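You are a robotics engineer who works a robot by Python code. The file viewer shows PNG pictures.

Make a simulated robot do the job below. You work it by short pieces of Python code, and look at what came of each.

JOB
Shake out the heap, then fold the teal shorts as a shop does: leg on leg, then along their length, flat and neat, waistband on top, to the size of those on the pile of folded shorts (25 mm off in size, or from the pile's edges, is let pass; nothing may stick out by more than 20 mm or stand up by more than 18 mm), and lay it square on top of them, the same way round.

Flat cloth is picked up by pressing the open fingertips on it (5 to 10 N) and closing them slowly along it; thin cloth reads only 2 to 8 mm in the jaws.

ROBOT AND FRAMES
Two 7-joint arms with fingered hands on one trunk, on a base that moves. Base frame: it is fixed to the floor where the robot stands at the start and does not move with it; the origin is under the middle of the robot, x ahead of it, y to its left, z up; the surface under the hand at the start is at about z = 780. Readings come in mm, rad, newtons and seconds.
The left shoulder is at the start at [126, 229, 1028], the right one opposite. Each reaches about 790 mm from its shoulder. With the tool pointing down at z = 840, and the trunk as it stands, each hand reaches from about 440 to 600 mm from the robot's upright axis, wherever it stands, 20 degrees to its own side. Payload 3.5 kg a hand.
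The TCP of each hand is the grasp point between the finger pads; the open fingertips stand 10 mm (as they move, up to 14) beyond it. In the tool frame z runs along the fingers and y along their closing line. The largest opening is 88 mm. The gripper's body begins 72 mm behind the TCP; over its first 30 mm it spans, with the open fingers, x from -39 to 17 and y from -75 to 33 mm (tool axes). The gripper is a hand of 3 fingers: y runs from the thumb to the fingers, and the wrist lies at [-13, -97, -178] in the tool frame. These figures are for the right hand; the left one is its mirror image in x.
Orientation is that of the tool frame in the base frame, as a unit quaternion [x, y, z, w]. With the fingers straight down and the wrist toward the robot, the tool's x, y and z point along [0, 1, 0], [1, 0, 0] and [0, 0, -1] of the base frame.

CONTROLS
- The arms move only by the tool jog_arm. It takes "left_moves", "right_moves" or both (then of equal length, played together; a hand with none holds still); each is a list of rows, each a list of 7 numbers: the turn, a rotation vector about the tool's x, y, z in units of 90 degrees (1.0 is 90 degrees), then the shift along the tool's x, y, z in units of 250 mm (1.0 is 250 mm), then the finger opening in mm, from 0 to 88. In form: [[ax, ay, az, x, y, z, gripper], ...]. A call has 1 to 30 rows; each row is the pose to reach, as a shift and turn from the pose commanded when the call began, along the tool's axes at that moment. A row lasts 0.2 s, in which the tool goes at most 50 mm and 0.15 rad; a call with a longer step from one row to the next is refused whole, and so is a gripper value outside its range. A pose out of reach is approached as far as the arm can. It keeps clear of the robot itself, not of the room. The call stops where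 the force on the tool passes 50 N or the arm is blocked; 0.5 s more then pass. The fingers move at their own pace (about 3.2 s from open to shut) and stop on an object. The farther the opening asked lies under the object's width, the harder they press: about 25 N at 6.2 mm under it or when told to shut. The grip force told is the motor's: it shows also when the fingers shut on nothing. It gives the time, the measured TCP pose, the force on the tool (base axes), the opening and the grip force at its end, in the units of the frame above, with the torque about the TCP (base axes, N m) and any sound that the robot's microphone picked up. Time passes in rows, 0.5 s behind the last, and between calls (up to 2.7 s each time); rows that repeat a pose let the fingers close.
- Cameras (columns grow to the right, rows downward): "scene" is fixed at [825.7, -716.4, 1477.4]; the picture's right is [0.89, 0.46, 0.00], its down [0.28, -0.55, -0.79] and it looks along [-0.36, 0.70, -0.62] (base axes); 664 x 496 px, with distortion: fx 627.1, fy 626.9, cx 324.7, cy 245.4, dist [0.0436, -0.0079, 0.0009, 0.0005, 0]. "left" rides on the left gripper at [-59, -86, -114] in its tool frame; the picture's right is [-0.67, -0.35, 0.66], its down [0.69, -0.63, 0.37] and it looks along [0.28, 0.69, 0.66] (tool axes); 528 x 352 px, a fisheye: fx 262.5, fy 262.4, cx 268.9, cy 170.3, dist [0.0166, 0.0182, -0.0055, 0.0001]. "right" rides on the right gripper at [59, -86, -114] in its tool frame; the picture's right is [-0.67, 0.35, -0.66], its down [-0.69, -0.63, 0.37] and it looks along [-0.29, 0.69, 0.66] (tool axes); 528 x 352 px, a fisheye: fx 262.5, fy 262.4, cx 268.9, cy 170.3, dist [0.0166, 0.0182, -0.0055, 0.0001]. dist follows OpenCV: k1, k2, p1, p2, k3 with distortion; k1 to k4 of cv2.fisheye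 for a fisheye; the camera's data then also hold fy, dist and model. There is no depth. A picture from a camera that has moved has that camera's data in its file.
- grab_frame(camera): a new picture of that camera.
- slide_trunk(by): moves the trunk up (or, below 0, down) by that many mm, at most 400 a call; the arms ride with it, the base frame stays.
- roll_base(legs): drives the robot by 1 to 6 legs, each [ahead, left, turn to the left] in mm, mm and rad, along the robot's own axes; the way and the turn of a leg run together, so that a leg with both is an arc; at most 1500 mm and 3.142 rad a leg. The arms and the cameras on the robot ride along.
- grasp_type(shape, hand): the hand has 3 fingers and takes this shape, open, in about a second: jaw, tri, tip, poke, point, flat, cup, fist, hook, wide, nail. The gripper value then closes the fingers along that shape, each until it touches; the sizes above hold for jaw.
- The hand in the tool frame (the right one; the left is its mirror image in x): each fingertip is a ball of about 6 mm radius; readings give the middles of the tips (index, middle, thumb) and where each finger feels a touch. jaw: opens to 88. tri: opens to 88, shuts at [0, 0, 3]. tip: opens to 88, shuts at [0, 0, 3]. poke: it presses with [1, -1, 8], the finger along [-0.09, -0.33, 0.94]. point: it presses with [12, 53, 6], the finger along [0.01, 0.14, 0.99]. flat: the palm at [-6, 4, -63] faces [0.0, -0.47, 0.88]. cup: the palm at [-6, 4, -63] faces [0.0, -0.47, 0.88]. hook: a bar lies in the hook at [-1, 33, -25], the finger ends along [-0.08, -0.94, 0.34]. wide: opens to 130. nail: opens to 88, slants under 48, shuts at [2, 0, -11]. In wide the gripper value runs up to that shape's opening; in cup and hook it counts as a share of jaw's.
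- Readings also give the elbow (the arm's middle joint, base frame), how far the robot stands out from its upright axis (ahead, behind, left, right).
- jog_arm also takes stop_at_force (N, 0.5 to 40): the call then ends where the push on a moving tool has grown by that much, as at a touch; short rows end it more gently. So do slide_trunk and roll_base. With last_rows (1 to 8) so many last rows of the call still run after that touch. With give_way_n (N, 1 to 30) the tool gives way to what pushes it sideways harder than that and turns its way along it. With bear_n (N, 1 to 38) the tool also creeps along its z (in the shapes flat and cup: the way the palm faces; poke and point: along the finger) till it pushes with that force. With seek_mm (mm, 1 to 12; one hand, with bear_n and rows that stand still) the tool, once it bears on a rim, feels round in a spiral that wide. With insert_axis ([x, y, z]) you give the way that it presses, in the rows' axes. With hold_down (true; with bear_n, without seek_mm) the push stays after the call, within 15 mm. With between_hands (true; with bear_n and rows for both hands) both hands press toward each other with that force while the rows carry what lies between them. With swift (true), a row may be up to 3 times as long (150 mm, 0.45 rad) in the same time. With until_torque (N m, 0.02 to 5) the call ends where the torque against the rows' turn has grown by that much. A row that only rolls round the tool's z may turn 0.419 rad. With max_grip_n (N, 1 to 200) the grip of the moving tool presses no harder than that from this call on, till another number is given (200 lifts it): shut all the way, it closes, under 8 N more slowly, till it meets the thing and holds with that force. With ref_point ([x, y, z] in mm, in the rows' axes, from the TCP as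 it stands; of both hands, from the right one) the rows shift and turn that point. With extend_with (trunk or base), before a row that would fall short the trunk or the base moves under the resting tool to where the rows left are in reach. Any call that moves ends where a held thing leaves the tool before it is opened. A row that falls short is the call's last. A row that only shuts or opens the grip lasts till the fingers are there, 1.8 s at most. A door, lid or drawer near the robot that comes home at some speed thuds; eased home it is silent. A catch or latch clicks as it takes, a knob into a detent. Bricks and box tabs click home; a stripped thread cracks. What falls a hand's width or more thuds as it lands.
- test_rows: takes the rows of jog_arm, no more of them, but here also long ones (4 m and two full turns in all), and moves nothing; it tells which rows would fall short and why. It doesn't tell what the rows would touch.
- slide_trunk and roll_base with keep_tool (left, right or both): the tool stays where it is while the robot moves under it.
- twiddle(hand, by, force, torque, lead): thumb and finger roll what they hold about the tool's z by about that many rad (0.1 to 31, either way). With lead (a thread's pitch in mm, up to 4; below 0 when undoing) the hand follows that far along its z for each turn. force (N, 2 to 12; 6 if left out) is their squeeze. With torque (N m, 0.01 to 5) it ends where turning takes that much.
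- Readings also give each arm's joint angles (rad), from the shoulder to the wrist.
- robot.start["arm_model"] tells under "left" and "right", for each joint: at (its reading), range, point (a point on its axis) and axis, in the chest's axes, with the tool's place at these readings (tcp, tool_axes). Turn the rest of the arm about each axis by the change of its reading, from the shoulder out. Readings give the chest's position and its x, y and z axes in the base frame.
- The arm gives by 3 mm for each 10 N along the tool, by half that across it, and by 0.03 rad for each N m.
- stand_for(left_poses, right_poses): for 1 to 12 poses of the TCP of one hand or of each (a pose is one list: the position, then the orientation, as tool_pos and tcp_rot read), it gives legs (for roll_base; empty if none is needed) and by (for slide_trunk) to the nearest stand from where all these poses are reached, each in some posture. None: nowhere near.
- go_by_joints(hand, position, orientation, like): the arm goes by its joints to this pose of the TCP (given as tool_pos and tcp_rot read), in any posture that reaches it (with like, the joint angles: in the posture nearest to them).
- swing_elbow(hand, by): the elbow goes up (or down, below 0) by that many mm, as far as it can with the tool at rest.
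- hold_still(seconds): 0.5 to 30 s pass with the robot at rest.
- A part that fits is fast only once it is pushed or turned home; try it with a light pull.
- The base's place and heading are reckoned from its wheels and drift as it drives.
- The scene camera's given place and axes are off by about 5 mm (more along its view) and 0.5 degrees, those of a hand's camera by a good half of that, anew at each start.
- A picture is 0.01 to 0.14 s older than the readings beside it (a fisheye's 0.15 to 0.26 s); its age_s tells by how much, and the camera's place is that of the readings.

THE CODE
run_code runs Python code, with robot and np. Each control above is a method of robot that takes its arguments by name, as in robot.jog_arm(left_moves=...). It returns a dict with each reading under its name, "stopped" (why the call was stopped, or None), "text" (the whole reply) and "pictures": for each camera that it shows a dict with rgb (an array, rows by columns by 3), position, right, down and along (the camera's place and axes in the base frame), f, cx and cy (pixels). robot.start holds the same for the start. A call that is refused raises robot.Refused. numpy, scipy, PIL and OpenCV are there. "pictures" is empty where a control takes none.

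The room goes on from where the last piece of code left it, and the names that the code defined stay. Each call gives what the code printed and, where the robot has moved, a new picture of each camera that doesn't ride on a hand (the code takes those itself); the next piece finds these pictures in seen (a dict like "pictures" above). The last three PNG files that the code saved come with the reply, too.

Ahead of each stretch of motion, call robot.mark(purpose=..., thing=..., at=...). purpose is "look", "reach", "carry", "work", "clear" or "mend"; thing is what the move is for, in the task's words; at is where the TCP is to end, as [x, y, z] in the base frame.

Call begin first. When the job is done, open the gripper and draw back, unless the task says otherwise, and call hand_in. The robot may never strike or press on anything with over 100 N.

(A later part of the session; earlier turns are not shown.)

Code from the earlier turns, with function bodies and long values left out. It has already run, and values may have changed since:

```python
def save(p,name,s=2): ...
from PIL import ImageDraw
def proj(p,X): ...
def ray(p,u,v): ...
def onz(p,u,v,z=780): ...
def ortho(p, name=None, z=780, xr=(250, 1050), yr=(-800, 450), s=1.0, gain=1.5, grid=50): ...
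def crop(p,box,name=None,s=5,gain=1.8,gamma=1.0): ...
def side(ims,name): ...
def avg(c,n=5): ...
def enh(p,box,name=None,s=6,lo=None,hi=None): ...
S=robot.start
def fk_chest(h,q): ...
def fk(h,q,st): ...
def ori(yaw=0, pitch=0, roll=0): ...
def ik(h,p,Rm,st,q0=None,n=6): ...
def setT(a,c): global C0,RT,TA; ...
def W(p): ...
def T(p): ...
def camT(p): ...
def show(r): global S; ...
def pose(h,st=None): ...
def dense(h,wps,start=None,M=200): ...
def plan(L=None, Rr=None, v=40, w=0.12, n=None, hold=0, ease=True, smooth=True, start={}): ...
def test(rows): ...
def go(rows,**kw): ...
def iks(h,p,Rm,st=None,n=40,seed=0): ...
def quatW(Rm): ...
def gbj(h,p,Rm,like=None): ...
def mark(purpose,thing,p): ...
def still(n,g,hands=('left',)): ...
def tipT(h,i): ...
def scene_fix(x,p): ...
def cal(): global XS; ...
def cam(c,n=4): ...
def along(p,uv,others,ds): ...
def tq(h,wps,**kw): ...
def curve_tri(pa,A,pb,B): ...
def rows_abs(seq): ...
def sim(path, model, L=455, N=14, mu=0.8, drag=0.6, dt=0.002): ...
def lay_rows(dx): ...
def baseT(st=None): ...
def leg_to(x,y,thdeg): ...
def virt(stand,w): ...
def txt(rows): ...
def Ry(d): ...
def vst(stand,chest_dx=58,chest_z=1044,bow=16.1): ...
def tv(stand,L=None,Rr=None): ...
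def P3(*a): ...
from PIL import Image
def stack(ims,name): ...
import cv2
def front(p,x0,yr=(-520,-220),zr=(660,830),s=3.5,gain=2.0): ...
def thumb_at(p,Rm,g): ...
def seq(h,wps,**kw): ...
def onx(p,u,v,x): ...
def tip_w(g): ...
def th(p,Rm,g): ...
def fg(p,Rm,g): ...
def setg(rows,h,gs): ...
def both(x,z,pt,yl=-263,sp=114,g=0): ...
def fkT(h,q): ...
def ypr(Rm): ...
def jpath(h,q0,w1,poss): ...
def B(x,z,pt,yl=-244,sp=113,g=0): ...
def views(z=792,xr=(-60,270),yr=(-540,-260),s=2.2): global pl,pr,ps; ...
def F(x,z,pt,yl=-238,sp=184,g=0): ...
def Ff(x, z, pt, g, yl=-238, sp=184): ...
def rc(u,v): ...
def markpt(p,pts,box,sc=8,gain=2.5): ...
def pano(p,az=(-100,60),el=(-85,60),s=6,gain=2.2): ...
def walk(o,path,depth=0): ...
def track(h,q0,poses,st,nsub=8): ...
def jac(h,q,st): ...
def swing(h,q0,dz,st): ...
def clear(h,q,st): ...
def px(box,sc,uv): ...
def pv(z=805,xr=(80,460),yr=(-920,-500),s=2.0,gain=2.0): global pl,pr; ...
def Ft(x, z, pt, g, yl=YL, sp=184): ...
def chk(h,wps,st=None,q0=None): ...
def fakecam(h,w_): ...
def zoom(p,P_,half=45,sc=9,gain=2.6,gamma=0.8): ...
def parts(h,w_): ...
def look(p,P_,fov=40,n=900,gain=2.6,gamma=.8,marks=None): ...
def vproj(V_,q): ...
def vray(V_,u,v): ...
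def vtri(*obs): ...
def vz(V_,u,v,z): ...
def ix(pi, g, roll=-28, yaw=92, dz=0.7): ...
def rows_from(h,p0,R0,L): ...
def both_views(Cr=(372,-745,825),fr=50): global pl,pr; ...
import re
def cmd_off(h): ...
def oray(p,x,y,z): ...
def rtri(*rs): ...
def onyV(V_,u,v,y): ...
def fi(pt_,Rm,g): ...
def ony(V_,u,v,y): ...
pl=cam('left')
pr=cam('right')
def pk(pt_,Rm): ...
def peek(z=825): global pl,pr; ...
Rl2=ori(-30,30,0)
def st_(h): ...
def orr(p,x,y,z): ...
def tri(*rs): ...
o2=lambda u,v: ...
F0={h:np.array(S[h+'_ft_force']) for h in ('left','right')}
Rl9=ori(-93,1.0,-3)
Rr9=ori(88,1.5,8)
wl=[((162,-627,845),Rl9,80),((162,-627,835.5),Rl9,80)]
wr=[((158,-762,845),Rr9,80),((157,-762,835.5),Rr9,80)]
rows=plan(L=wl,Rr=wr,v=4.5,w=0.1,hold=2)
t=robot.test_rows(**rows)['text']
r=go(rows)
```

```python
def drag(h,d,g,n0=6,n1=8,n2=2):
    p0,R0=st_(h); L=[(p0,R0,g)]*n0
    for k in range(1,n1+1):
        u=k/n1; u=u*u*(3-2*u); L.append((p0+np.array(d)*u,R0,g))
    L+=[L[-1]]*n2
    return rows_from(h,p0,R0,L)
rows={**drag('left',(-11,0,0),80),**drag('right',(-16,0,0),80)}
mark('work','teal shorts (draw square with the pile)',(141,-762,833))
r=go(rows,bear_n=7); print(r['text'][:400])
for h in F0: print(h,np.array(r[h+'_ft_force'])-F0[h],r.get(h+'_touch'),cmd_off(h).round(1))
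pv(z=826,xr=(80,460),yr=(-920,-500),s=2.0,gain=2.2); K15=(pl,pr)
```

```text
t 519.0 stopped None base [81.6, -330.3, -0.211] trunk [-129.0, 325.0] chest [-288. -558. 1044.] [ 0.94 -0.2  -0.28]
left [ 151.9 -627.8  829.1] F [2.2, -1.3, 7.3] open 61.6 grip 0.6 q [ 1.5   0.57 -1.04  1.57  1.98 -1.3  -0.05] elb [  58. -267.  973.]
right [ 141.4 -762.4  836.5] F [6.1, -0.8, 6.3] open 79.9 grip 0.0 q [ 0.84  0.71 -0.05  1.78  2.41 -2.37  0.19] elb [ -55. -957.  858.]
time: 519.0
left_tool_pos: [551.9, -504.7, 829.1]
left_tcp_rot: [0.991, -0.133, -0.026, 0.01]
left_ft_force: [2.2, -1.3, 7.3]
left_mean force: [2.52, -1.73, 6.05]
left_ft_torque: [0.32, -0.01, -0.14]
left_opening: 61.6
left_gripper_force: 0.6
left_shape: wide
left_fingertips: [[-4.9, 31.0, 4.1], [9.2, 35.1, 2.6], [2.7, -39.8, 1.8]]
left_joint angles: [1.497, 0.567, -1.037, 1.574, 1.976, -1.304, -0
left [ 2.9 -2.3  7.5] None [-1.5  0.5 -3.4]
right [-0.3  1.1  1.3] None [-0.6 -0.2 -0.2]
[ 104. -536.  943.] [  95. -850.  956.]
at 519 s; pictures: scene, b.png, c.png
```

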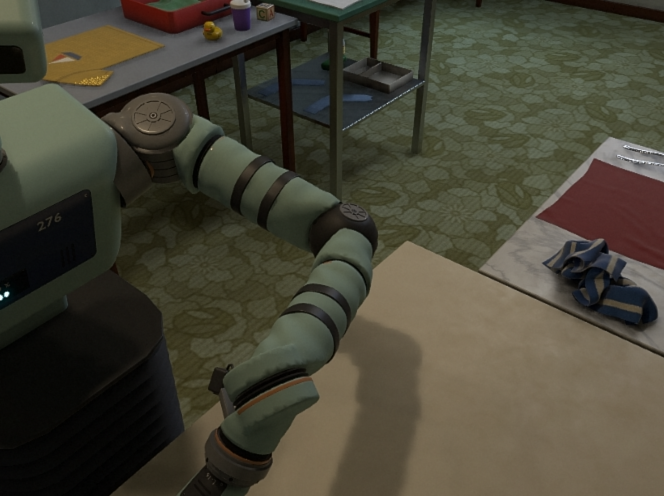

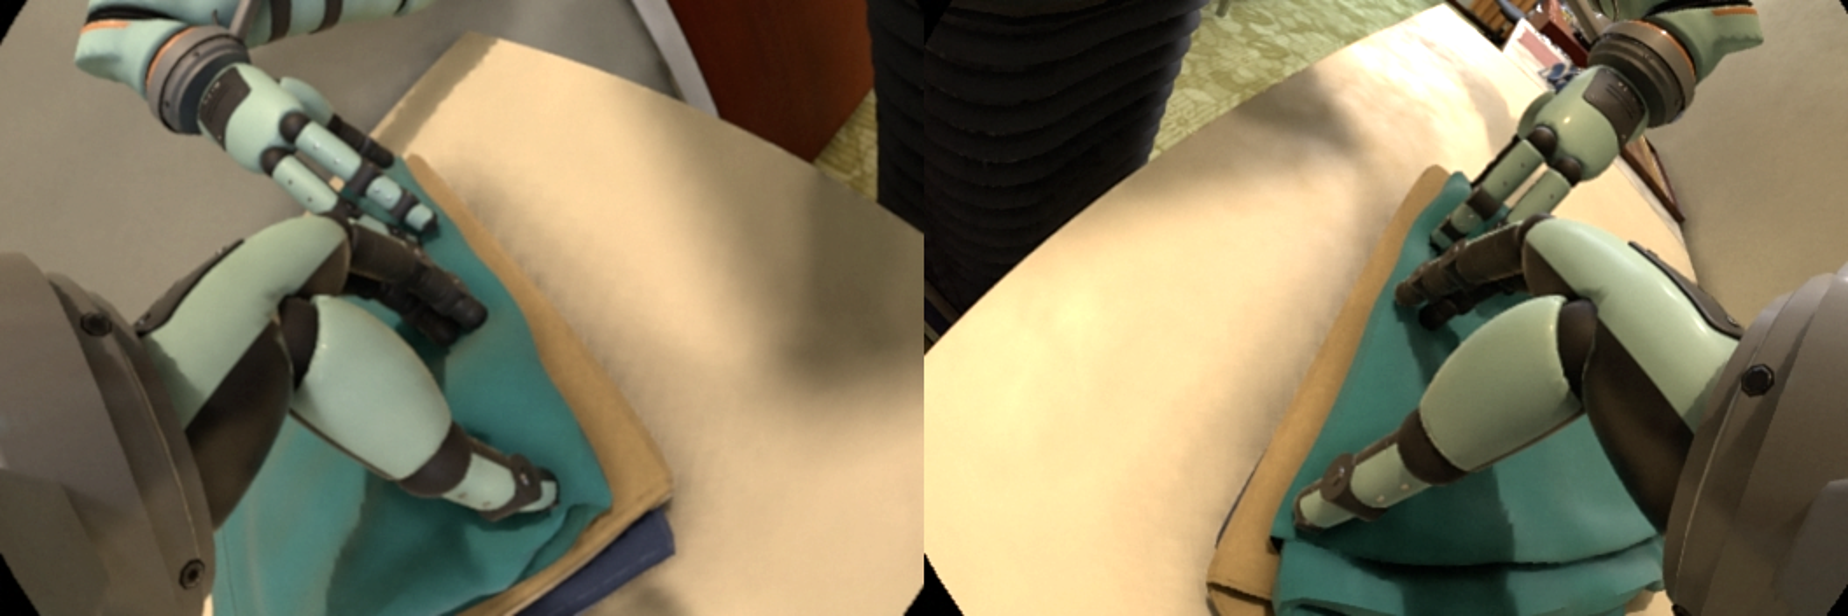

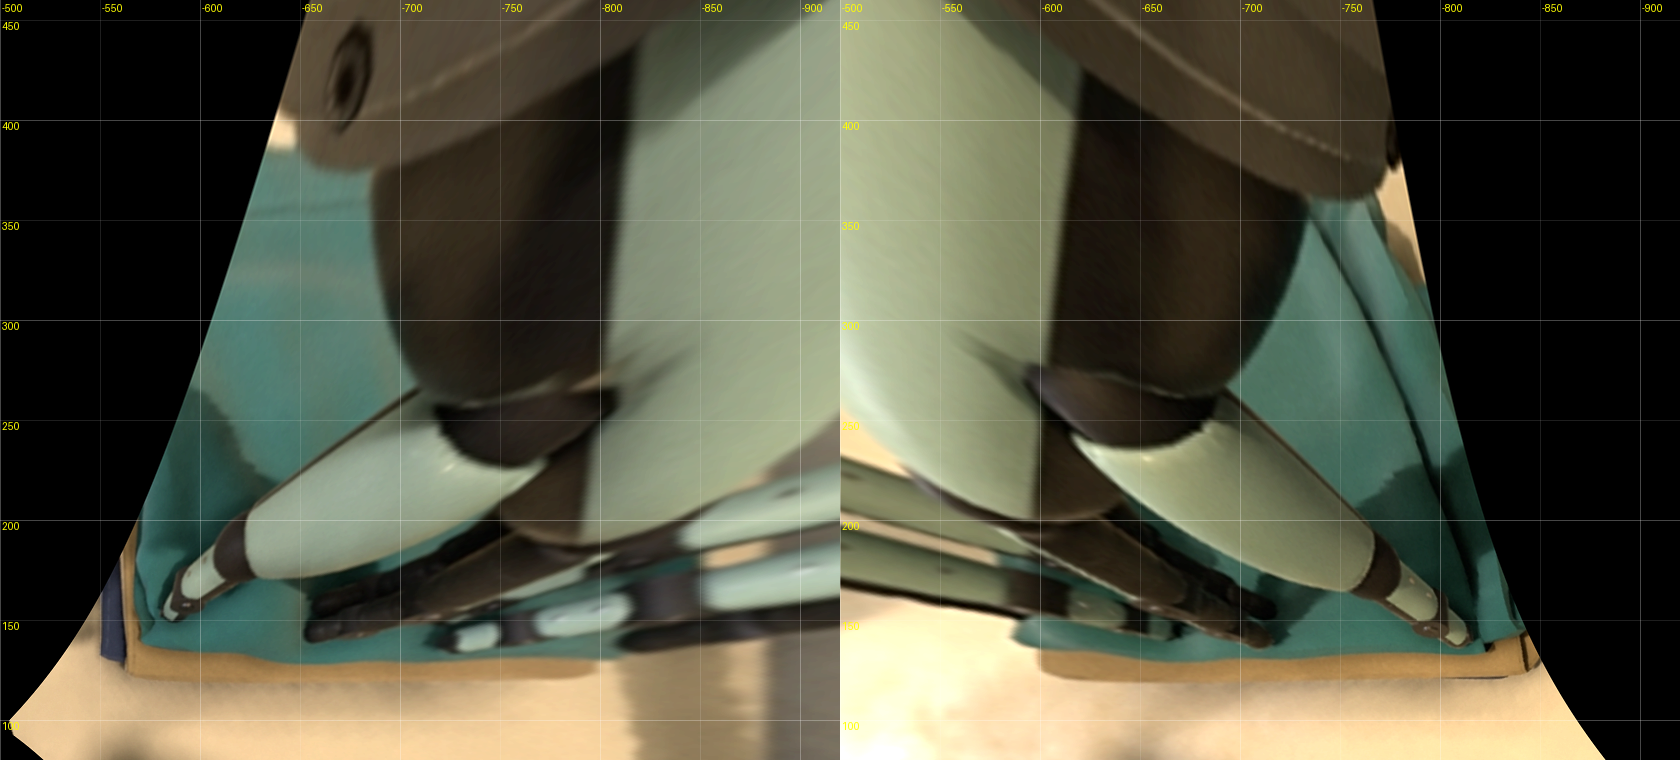

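```python
p0,R0=st_('right'); L=[]
for dz in (-1.5,-3,-4.2,-5,-5): L.append((p0+np.array([0,0.5,dz]),R0,80))
for dx in (-1,-3,-5,-6.5,-7,-7,-7): L.append((p0+np.array([dx,1,-5]),R0,80))
mark('work','teal shorts (press the fold, draw square with the pile)',L[-1][0])
r=go(rows_from('right',p0,R0,L))
for h in F0: print(h,np.array(r[h+'_ft_force'])-F0[h],r.get(h+'_touch'),cmd_off(h).round(1),r[h+'_fingertips'])
pv(z=826,xr=(80,460),yr=(-920,-500),s=2.0,gain=2.2); K16=(pl,pr)
```

```text
t 521.7 stopped None base [81.6, -330.3, -0.211] trunk [-129.0, 325.0] chest [-288. -558. 1044.] [ 0.94 -0.2  -0.28]
left [ 151.5 -627.9  829.2] F [1.7, -0.7, 6.9] open 61.6 grip 1.0 q [ 1.5   0.57 -1.04  1.57  1.98 -1.3  -0.05] elb [  58. -267.  973.]
right [ 134.1 -761.4  832.4] F [7.7, -1.1, 6.3] open 79.9 grip 0.1 q [ 0.81  0.71 -0.05  1.81  2.4  -2.35  0.19] elb [ -60. -959.  853.]
left [ 2.4 -1.7  7.1] None [-1.1  0.6 -3.5] [[-4.9, 31.0, 4.1], [9.2, 35.1, 2.6], [2.7, -39.8, 1.8]]
right [1.3 0.8 1.3] None [-0.1  0.3 -1.3] [[4.5, 46.3, 2.3], [-10.4, 45.6, 4.2], [0.1, -46.9, 2.4]]
[ 103. -536.  943.] [  88. -849.  952.]
at 522 s; pictures: scene, b.png, c.png
```

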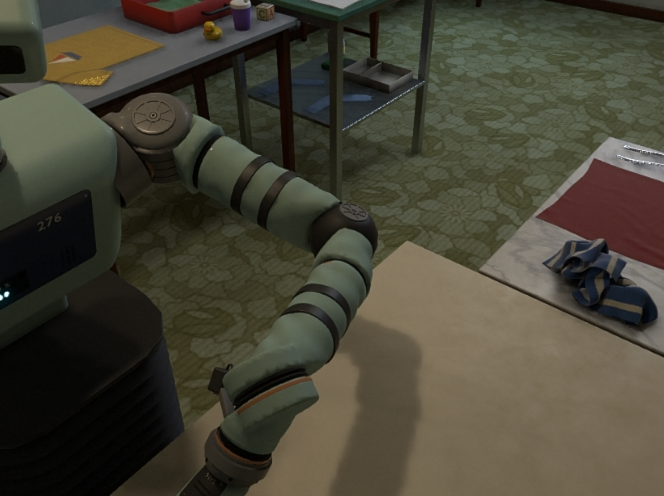

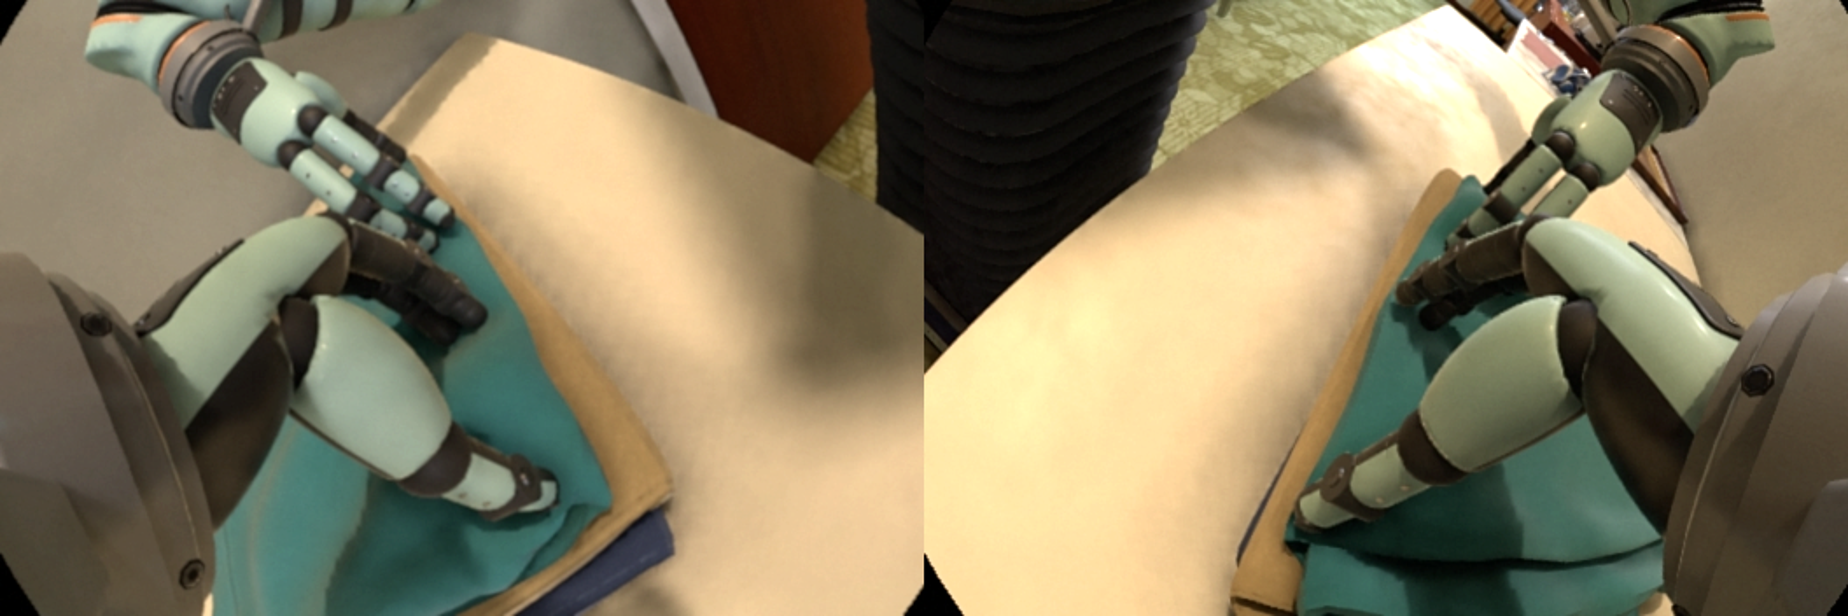

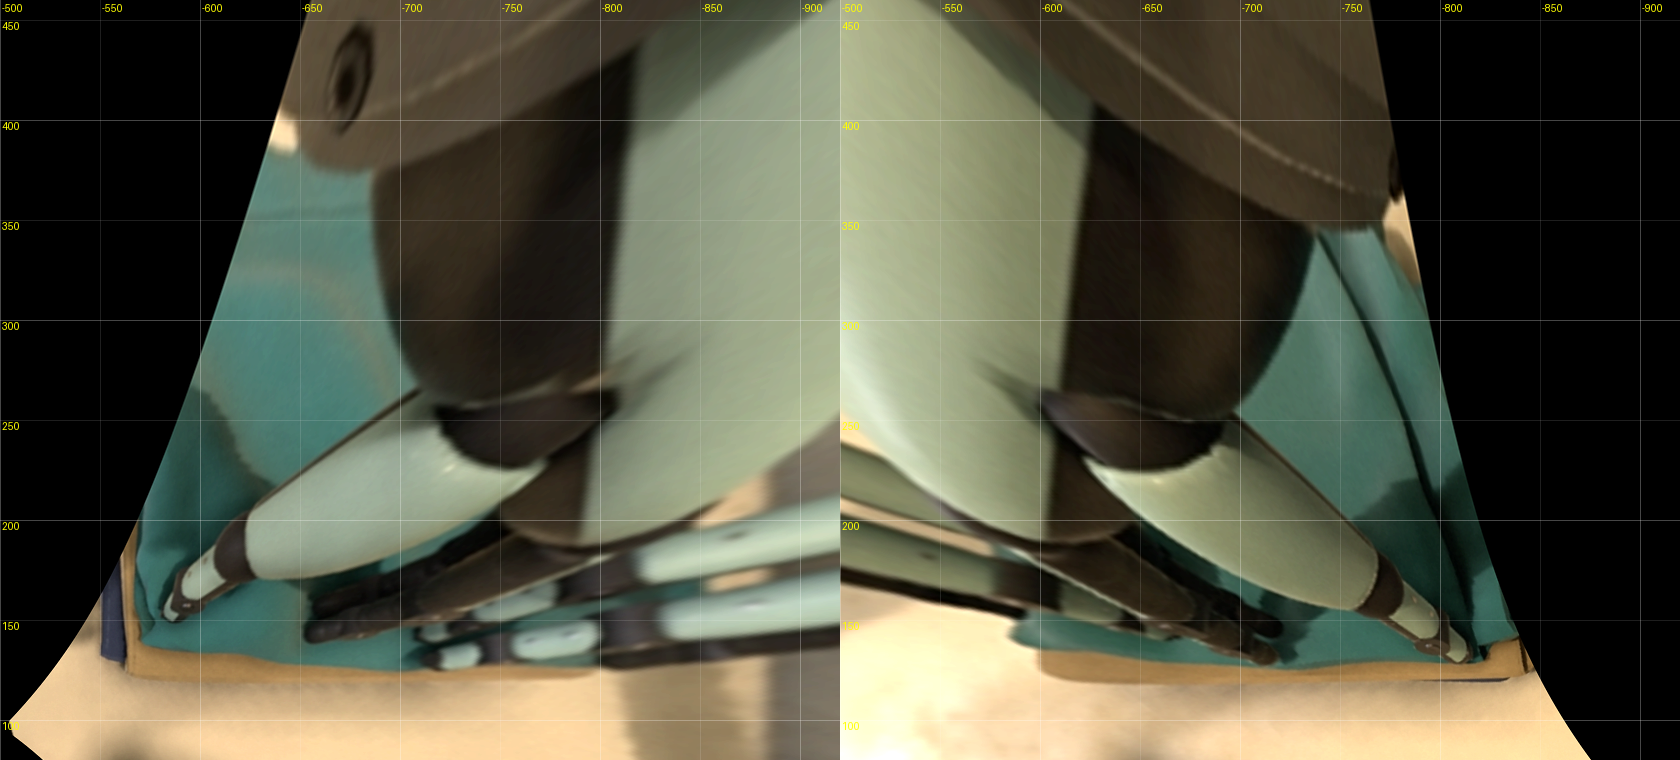

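```python
p0,R0=st_('left')
wl=[(p0+np.array([0,0,14]),R0,80),((153,-622,875),Rl9,76),((170,-580,940),ori(-60,5,0),55),((190,-537,985),ori(-26,10,0),30)]
wr=[((134,-761,842),Rr9,80),((140,-758,860),Rr9,76),((150,-756,866),Rr9,55),((152,-756,868),Rr9,30)]
chk('left',wl); chk('right',wr)
rows=plan(L=wl,Rr=wr,v=16,w=0.12,start={'left':st_('left'),'right':st_('right')})
t=robot.test_rows(**rows)['text']; print(len(rows['right_moves']),t.split('\n')[0]); assert 'short' not in t
mark('clear','teal shorts',wl[-1][0])
r=go(rows)
pl=cam('left'); pr=cam('right'); K17=(pl,pr)
Image.fromarray(np.clip(np.hstack([pl['rgb'],pr['rgb']])*2.2,0,255).astype('uint8')).resize((1848,616),Image.BICUBIC).save('a.png')
ortho(pl,'c.png',z=825,xr=(80,460),yr=(-920,-500),s=2.2,gain=2.2); print(pl['position'])
```

```text
left j4 [1.57, 1.57, 1.89, 2.05] table [132.0, 155.0, 210.0, 248.0]  err 0 q [ 1.87  0.97 -1.15  2.05  1.53 -1.5   1.57]
right j4 [1.8, 1.78, 1.74, 1.73] table [30.0, 36.0, 39.0, 40.0] ('wall', [6.0, 5.0, 9.0, 9.0]) err 0 q [ 0.94  0.74 -0.09  1.73  2.46 -2.36  0.22]
16 every row is in reach
t 525.3 stopped None base [81.6, -330.3, -0.211] trunk [-129.0, 325.0] chest [-288. -557. 1044.] [ 0.94 -0.2  -0.28]
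left [ 189.6 -537.2  986.7] F [-0.2, -1.3, 0.1] open 30.6 grip 0.1 q [ 1.87  0.98 -1.14  2.06  1.54 -1.53  1.6 ] elb [  34. -189. 1115.]
right [ 151.6 -755.6  867.9] F [6.7, -1.0, 4.9] open 28.4 grip 0.0 q [ 0.94  0.75 -0.09  1.75  2.47 -2.35  0.23] elb [ -35. -960.  882.]
[  69.57864675 -545.43277488 1082.8       ]
at 525 s; pictures: scene, a.png, c.png
```

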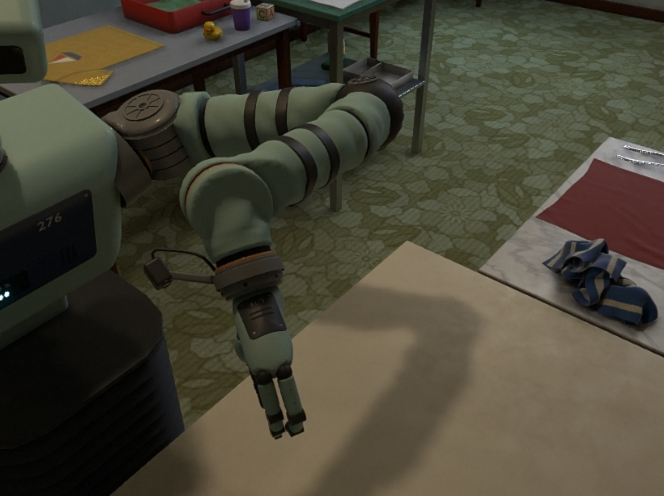

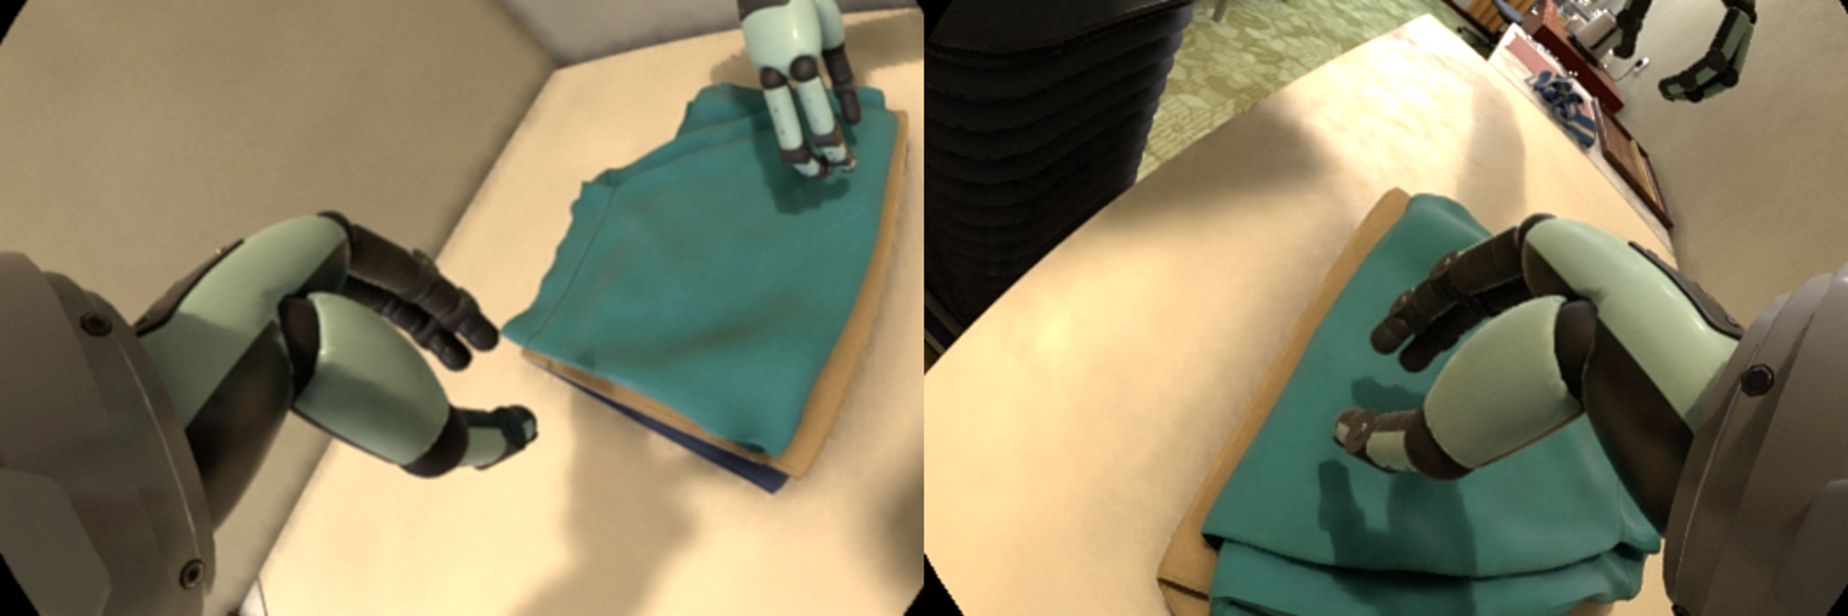

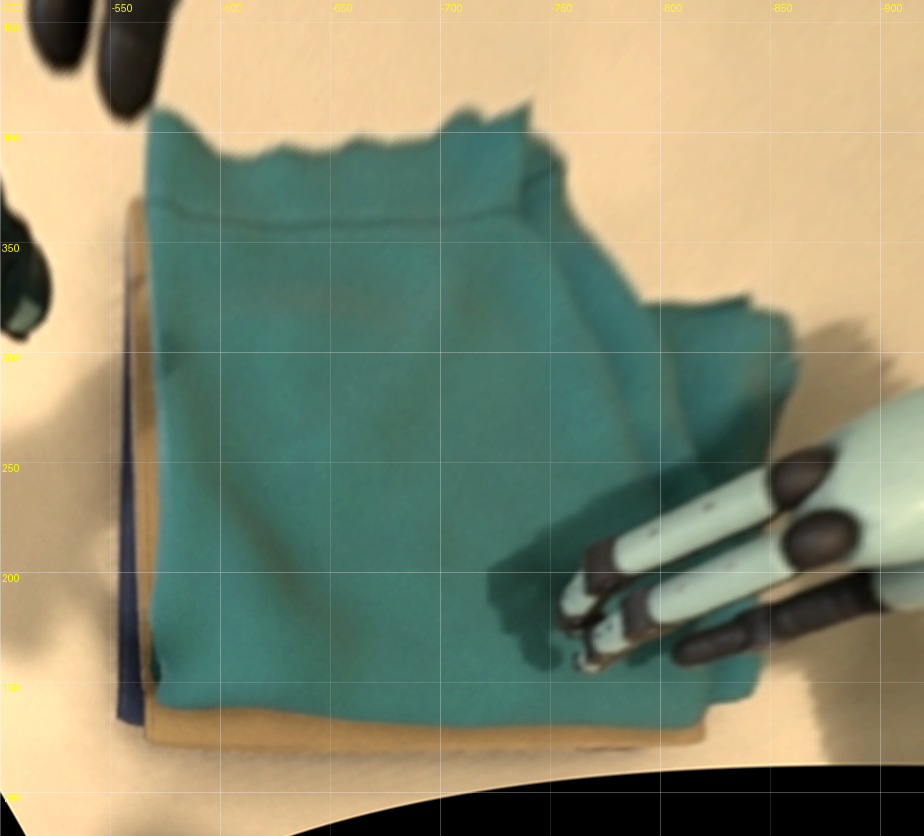

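```python
for tp,yaw,pitch,roll in (((200,-505,816),-35,45,0),((215,-505,816),-50,30,20),((225,-500,816),-75,12,42),((230,-495,815),-100,0,55)):
    w_=(np.array(tp,float),ori(yaw,pitch,roll),30)
    wl=[((195,-515,900),ori((yaw-26)/2,(pitch+10)/2,roll/2),30),w_]
    print(tp,parts('left',w_)); chk('left',wl)
    o=track('left',S['left_joint angles'],wl,S,nsub=4); print('  elbow',o[-1][1].round())
    fc=fakecam('left',w_); print('  ',[np.asarray(proj(fc,np.array(q,float))).round().tolist() for q in ((130,-570,835),(130,-840,835),(400,-565,835),(400,-750,835),(320,-860,835))],seq('left',wl))
```

```text
(200, -505, 816) {'cam': [50.0, -472.0, 836.0], 'wrist': [48.0, -383.0, 873.0], 'thumb': [190.0, -498.0, 799.0], 'fing': [215.0, -513.0, 829.0]}
left j4 [2.26, 2.14] table [168.0, 41.0]  err 0 q [ 0.97  0.99 -1.09  2.14 -0.2  -0.8   1.72]
  elbow [ -51. -116.  908.]
   [[379.0, 68.0], [470.0, -26.0], [262.0, 187.0], [338.0, 110.0], [393.0, 54.0]] every row is in reach
(215, -505, 816) {'cam': [73.0, -452.0, 848.0], 'wrist': [85.0, -388.0, 920.0], 'thumb': [208.0, -489.0, 804.0], 'fing': [227.0, -521.0, 824.0]}
left j4 [2.2, 2.08] table [189.0, 87.0]  err 0 q [ 1.23  1.04 -1.2   2.08  0.33 -0.71  1.04]
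  elbow [ -15. -123.  965.]
   [[328.0, 21.0], [346.0, -61.0], [233.0, 208.0], [270.0, 108.0], [299.0, 38.0]] every row is in reach
(225, -500, 816) {'cam': [94.0, -423.0, 846.0], 'wrist': [101.0, -397.0, 939.0], 'thumb': [225.0, -479.0, 811.0], 'fing': [231.0, -520.0, 818.0]}
left j4 [2.15, 2.05] table [203.0, 107.0]  err 0 q [ 1.37  1.05 -1.29  2.05  0.61 -0.7   0.38]
  elbow [   2. -133.  993.]
   [[231.0, 10.0], [218.0, -31.0], [238.0, 249.0], [225.0, 148.0], [219.0, 75.0]] every row is in reach
(230, -495, 815) {'cam': [120.0, -388.0, 832.0], 'wrist': [111.0, -375.0, 928.0], 'thumb': [236.0, -475.0, 813.0], 'fing': [230.0, -516.0, 815.0]}
left j4 [2.12, 2.01] table [206.0, 95.0]  err 0 q [ 1.35  1.09 -1.3   2.01  0.64 -0.46 -0.15]
  elbow [  -7. -122.  994.]
   [[179.0, 44.0], [179.0, 35.0], [269.0, 280.0], [235.0, 195.0], [212.0, 131.0]] every row is in reach
at 525 s; pictures: scene
```

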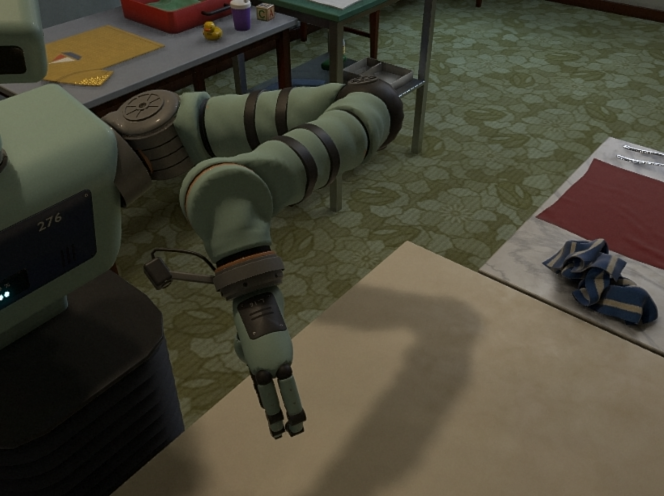

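```python
w_=(np.array([158,-482,818.]),ori(-39,45,0),30)
wl=[((172,-500,900),ori(-33,28,0),30),w_]
print(parts('left',w_)); chk('left',wl)
fc=fakecam('left',w_); print([np.asarray(proj(fc,np.array(q,float))).round().tolist() for q in ((130,-570,835),(130,-840,835),(400,-565,835),(400,-750,835),(320,-860,835))])
rows=plan(L=wl,v=25,w=0.1); t=robot.test_rows(**rows)['text']; print(len(rows['left_moves']),t.split('\n')[0]); assert 'short' not in t
mark('look','height of the folded teal shorts',w_[0])
r=go(rows)
pl=cam('left',6); K18=pl; print(pl['position'])
def pano(p,a0,a1,e0=-12,e1=6,s=26,gain=2.6,gamma=.85):
    A,E=np.meshgrid(np.radians(np.arange(a0,a1,-1/s)),np.radians(np.arange(e1,e0,-1/(2*s))))
    D=np.stack([np.cos(A)*np.cos(E),np.sin(A)*np.cos(E),np.sin(E)],-1)
    uv=np.asarray(proj(p,np.array(p['position'])+300*D)).astype('float32')
    im=cv2.remap(p['rgb'].astype('float32'),uv[...,0],uv[...,1],cv2.INTER_CUBIC)
    I=Image.fromarray((np.clip(im*gain/255,0,1)**gamma*255).astype('uint8')); Dr=ImageDraw.Draw(I,'RGBA')
    for e in range(int(e0),int(e1)+1):
        Dr.line([(0,(e1-e)*2*s),(I.width,(e1-e)*2*s)],fill=(255,0,0,140 if e==0 else 45)); Dr.text((2,(e1-e)*2*s),str(e),fill=(255,0,0,255))
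    for a in range(int(a0)//5*5,int(a1),-5):
        Dr.line([((a0-a)*s,0),((a0-a)*s,I.height)],fill=(255,0,0,45)); Dr.text(((a0-a)*s+2,2),str(a),fill=(255,0,0,255))
    return I
pano(pl,-10,-78).save('a.png')
I,Vd=look(pl,(250,-680,825),fov=65,n=1000); I.save('b.png')
```

```text
{'cam': [11.0, -439.0, 838.0], 'wrist': [15.0, -350.0, 875.0], 'thumb': [148.0, -474.0, 801.0], 'fing': [172.0, -491.0, 831.0]}
left j4 [2.35, 2.27] table [170.0, 43.0]  err 0 q [ 0.83  1.11 -1.01  2.27 -0.27 -0.7   1.69]
[[358.0, 94.0], [442.0, 5.0], [260.0, 190.0], [326.0, 123.0], [375.0, 73.0]]
10 every row is in reach
t 527.7 stopped None base [81.6, -330.3, -0.211] trunk [-129.0, 325.0] chest [-288. -557. 1043.] [ 0.94 -0.2  -0.28]
left [ 156.9 -481.2  817.5] F [0.1, -2.7, 1.0] open 31.0 grip 0.1 q [ 0.81  1.11 -0.99  2.28 -0.25 -0.7   1.66] elb [-94. -83. 912.]
right [ 152.1 -755.1  868.5] F [6.1, -0.8, 4.0] open 28.8 grip 0.0 q [ 0.94  0.75 -0.09  1.74  2.47 -2.35  0.23] elb [ -34. -959.  883.]
[   9.97871849 -437.73329229  837.6       ]
at 528 s; pictures: scene, a.png, b.png
```

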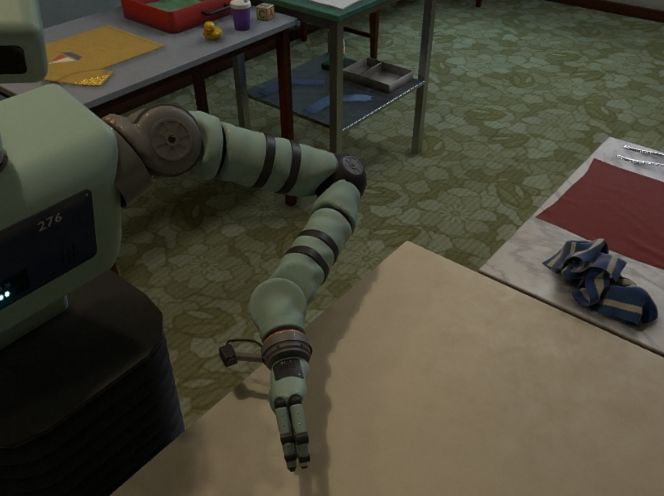

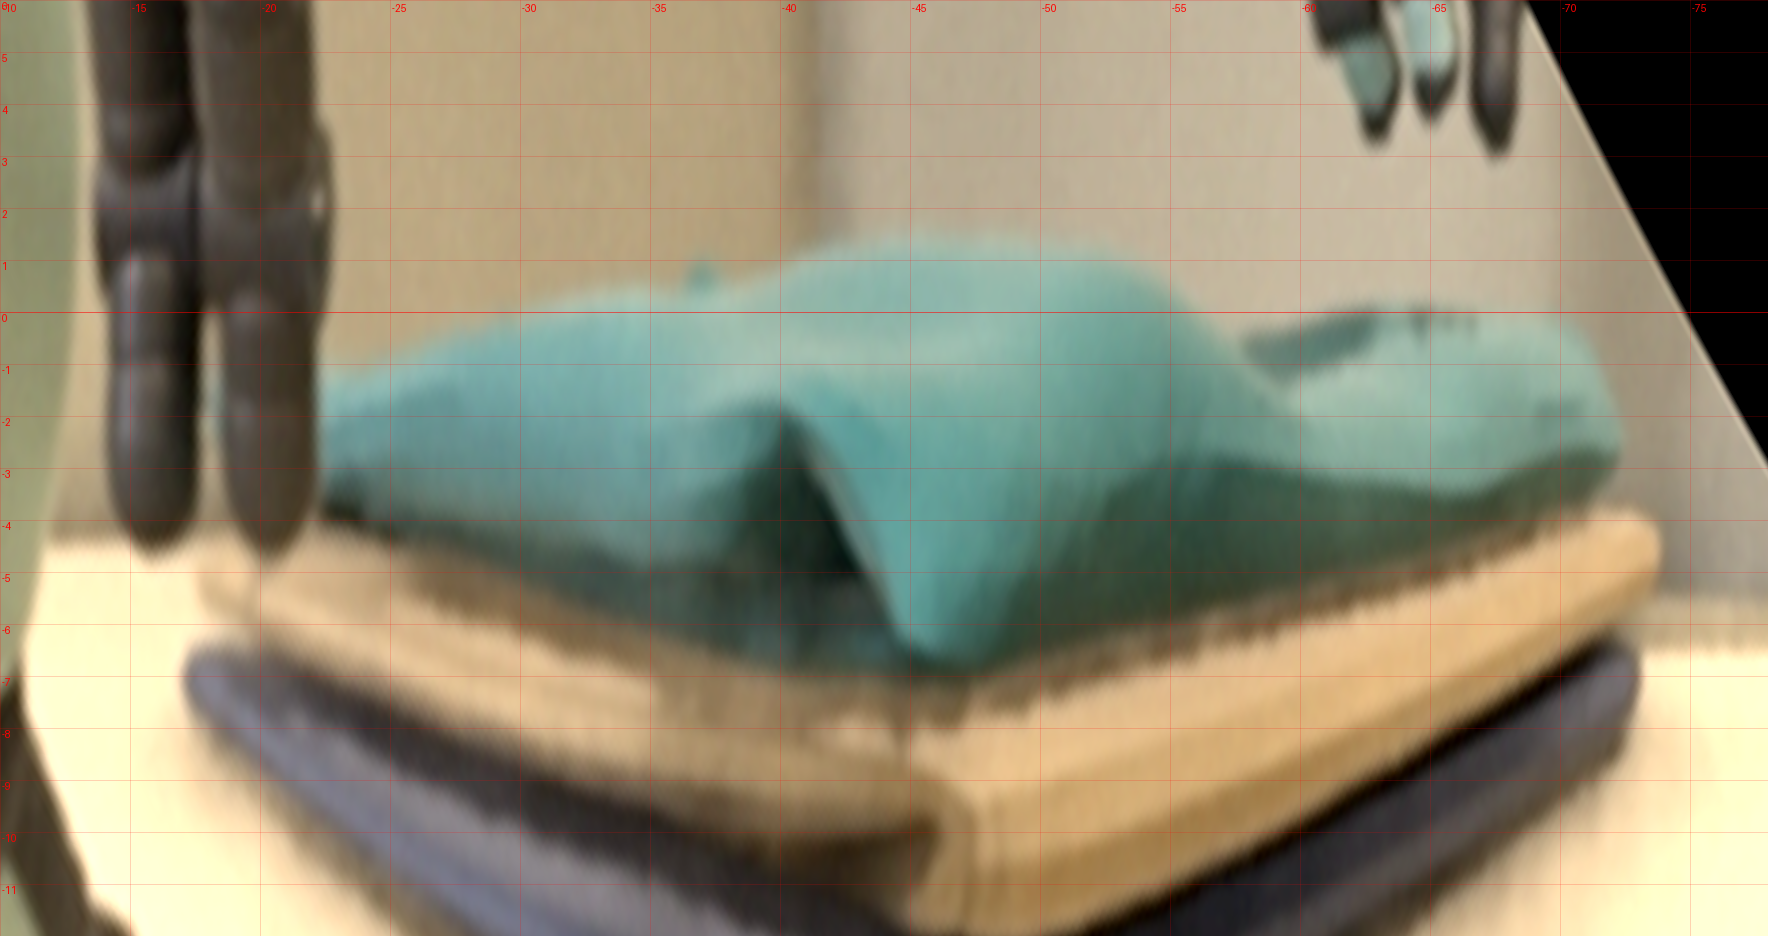

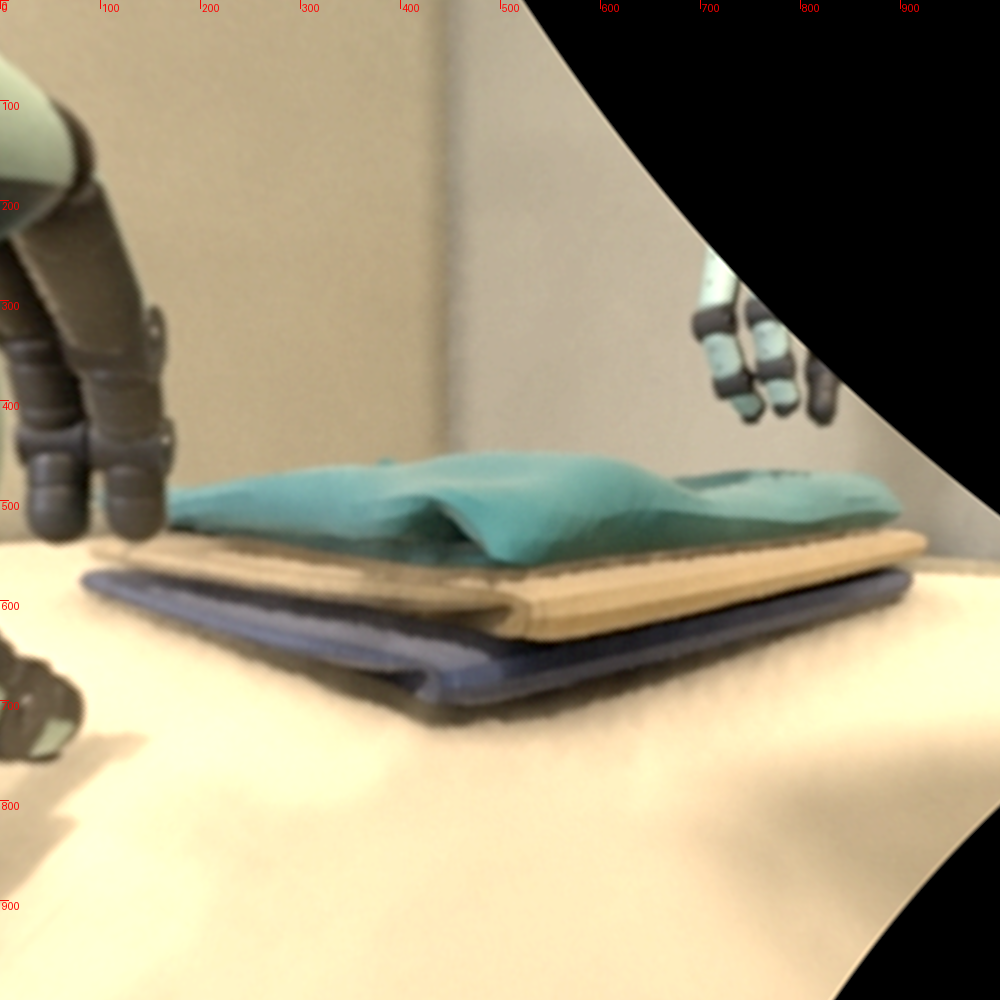

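```python
mark('reach','teal shorts (pat the left edge flat)',(211,-590,830))
r=robot.grasp_type(shape='flat',hand='left'); show(r); print(r['left_fingertips'],r['left_opening'])
def pm(pt_,Rm,g=88,h='left'): return (np.array(pt_,float)-Rm@np.array([6 if h=='left' else -6,4,-63]),Rm,g)
Rf=ori(-4,26,0)
wl=[pm((135,-505,895),ori(-25,37,0)),pm((170,-570,885),ori(-8,28,0)),pm((185,-590,868),Rf)]
wr=[((200,-752,880),ori(68,2,8),26),((275,-756,888),ori(42,5,7),20),((345,-765,885),ori(15,8,6),12)]
chk('left',wl+[pm((185,-590,828),Rf)]); chk('right',wr); print(parts('left',pm((185,-590,828),Rf)))
o=track('left',S['left_joint angles'],wl+[pm((185,-590,828),Rf)],S,nsub=4); print('  elbow',o[-1][1].round())
print(robot.test_rows(**plan(L=wl,Rr=wr,v=25,w=0.12))['text'])
```

```text
t 528.6 stopped None base [81.6, -330.3, -0.211] trunk [-129.0, 325.0] chest [-288. -557. 1043.] [ 0.94 -0.2  -0.28]
left [ 157.  -481.4  817.8] F [0.4, -2.4, 1.1] open 0.0 grip 0.0 q [ 0.81  1.11 -0.99  2.28 -0.24 -0.7   1.66] elb [-94. -83. 912.]
right [ 152.1 -755.2  868.4] F [6.2, -1.0, 4.0] open 28.8 grip 0.0 q [ 0.94  0.75 -0.09  1.74  2.47 -2.35  0.23] elb [ -34. -959.  883.]
[[-8.5, 77.3, -17.7], [10.2, 82.9, -9.6], [-39.8, 43.9, -38.2]] 0.0
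left j4 [2.32, 2.02, 1.88, 1.82] table [44.0, -3.0, -5.0, -11.0]  err 0 q [ 1.06  0.32 -1.03  1.82  0.36 -1.84  1.84]
right j4 [1.68, 1.59, 1.49] table [34.0, 28.0, 30.0] ('wall', [29.0, 64.0, 93.0]) err 0 q [ 1.1   0.46  0.05  1.49  1.13 -1.81  0.64]
{'cam': [77.0, -648.0, 834.0], 'wrist': [45.0, -573.0, 887.0], 'thumb': [165.0, -595.0, 745.0], 'fing': [255.0, -599.0, 789.0]}
  elbow [ -12. -297.  834.]
every row is in reach
left fingertips at the last pose, as now bent (base frame): [[671.0, -515.0, 859.0], [684.0, -498.0, 855.0], [625.0, -532.0, 863.0]]
right fingertips at the last pose, as now bent (base frame): [[733.0, -674.0, 884.0], [734.0, -688.0, 884.0], [692.0, -680.0, 879.0]]
at 529 s; pictures: scene
```

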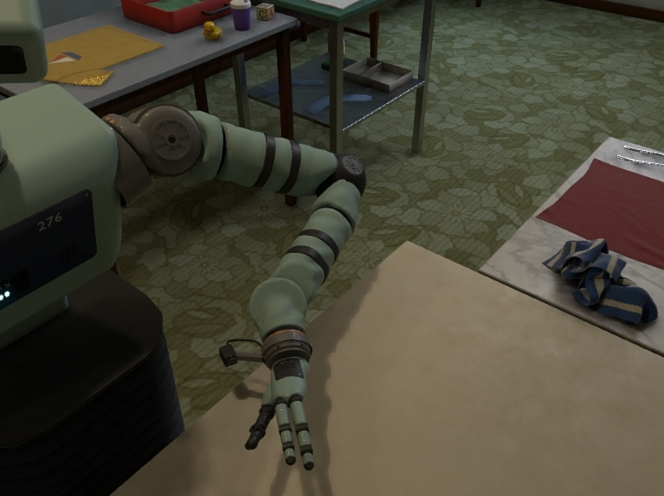

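```python
pl=cam('left'); p,Rm=pose('left')
t=robot.test_rows(left_moves=[[0,0,0,0,0,0,88]])['text']; tips=np.array([T(q) for q in eval(re.search(r'(\[\[.*\]\])',t).group(1))])
tt=(tips-p)@Rm; nn=np.array([0,-.47,.88]); print(tt.round(1),((tt-[6,4,-63])@nn).round(1))
im=np.clip(pl['rgb']*2.6,0,255).astype('uint8'); I=Image.fromarray(im).resize((1584,1056),Image.BICUBIC); D=ImageDraw.Draw(I)
ff=np.array([0,.88,.47])
for off,col in ((0,'red'),(10,'yellow')):
    pts=[p+Rm@(np.array([6,4,-63])+ff*s+nn*off) for s in range(-40,120,10)]
    for q in pts:
        u,v=np.asarray(proj(pl,q))*3; D.ellipse([u-3,v-3,u+3,v+3],fill=col)
I.save('a.png')
for yaw in (-20,-40,-60,-90):
    wl=[pm((135,-505,895),ori((yaw-39)/2,37,0)),pm((175,-575,875),ori(yaw,26,0)),pm((175,-575,832),ori(yaw,24,0))]
    print(yaw,parts('left',wl[-1])); chk('left',wl)
```

```text
[[ -9.9  78.7 -16.5]
 [  9.4  83.   -9.6]
 [-39.7  43.5 -37.1]] [5.8 9.9 4.3]
-20 {'cam': [56.0, -601.0, 842.0], 'wrist': [47.0, -521.0, 896.0], 'thumb': [152.0, -573.0, 750.0], 'fing': [238.0, -602.0, 790.0]}
left j4 [2.32, 2.03, 1.96] table [59.0, 33.0, 21.0]  err 0 q [ 1.11  0.54 -1.1   1.96  0.45 -1.53  1.67]
-40 {'cam': [54.0, -559.0, 842.0], 'wrist': [73.0, -480.0, 896.0], 'thumb': [154.0, -565.0, 750.0], 'fing': [225.0, -622.0, 790.0]}
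left j4 [2.3, 2.03, 1.97] table [91.0, 102.0, 64.0]  err 0 q [ 1.28  0.74 -1.27  1.97  0.46 -1.01  1.45]
-60 {'cam': [67.0, -518.0, 842.0], 'wrist': [112.0, -451.0, 896.0], 'thumb': [159.0, -559.0, 750.0], 'fing': [206.0, -637.0, 790.0]}
left j4 [2.25, 1.94, 1.87] table [94.0, 102.0, 64.0]  err 0 q [ 1.51  0.84 -1.53  1.87  0.43 -0.43  1.25]
-90 {'cam': [110.0, -472.0, 842.0], 'wrist': [182.0, -436.0, 896.0], 'thumb': [169.0, -553.0, 750.0], 'fing': [171.0, -644.0, 790.0]}
left j4 [2.14, 1.65, 1.59] table [94.0, 102.0, 64.0]  err 0 q [ 1.74  0.79 -1.8   1.59 -0.08  0.41  1.26]
at 529 s; pictures: scene, a.png
```

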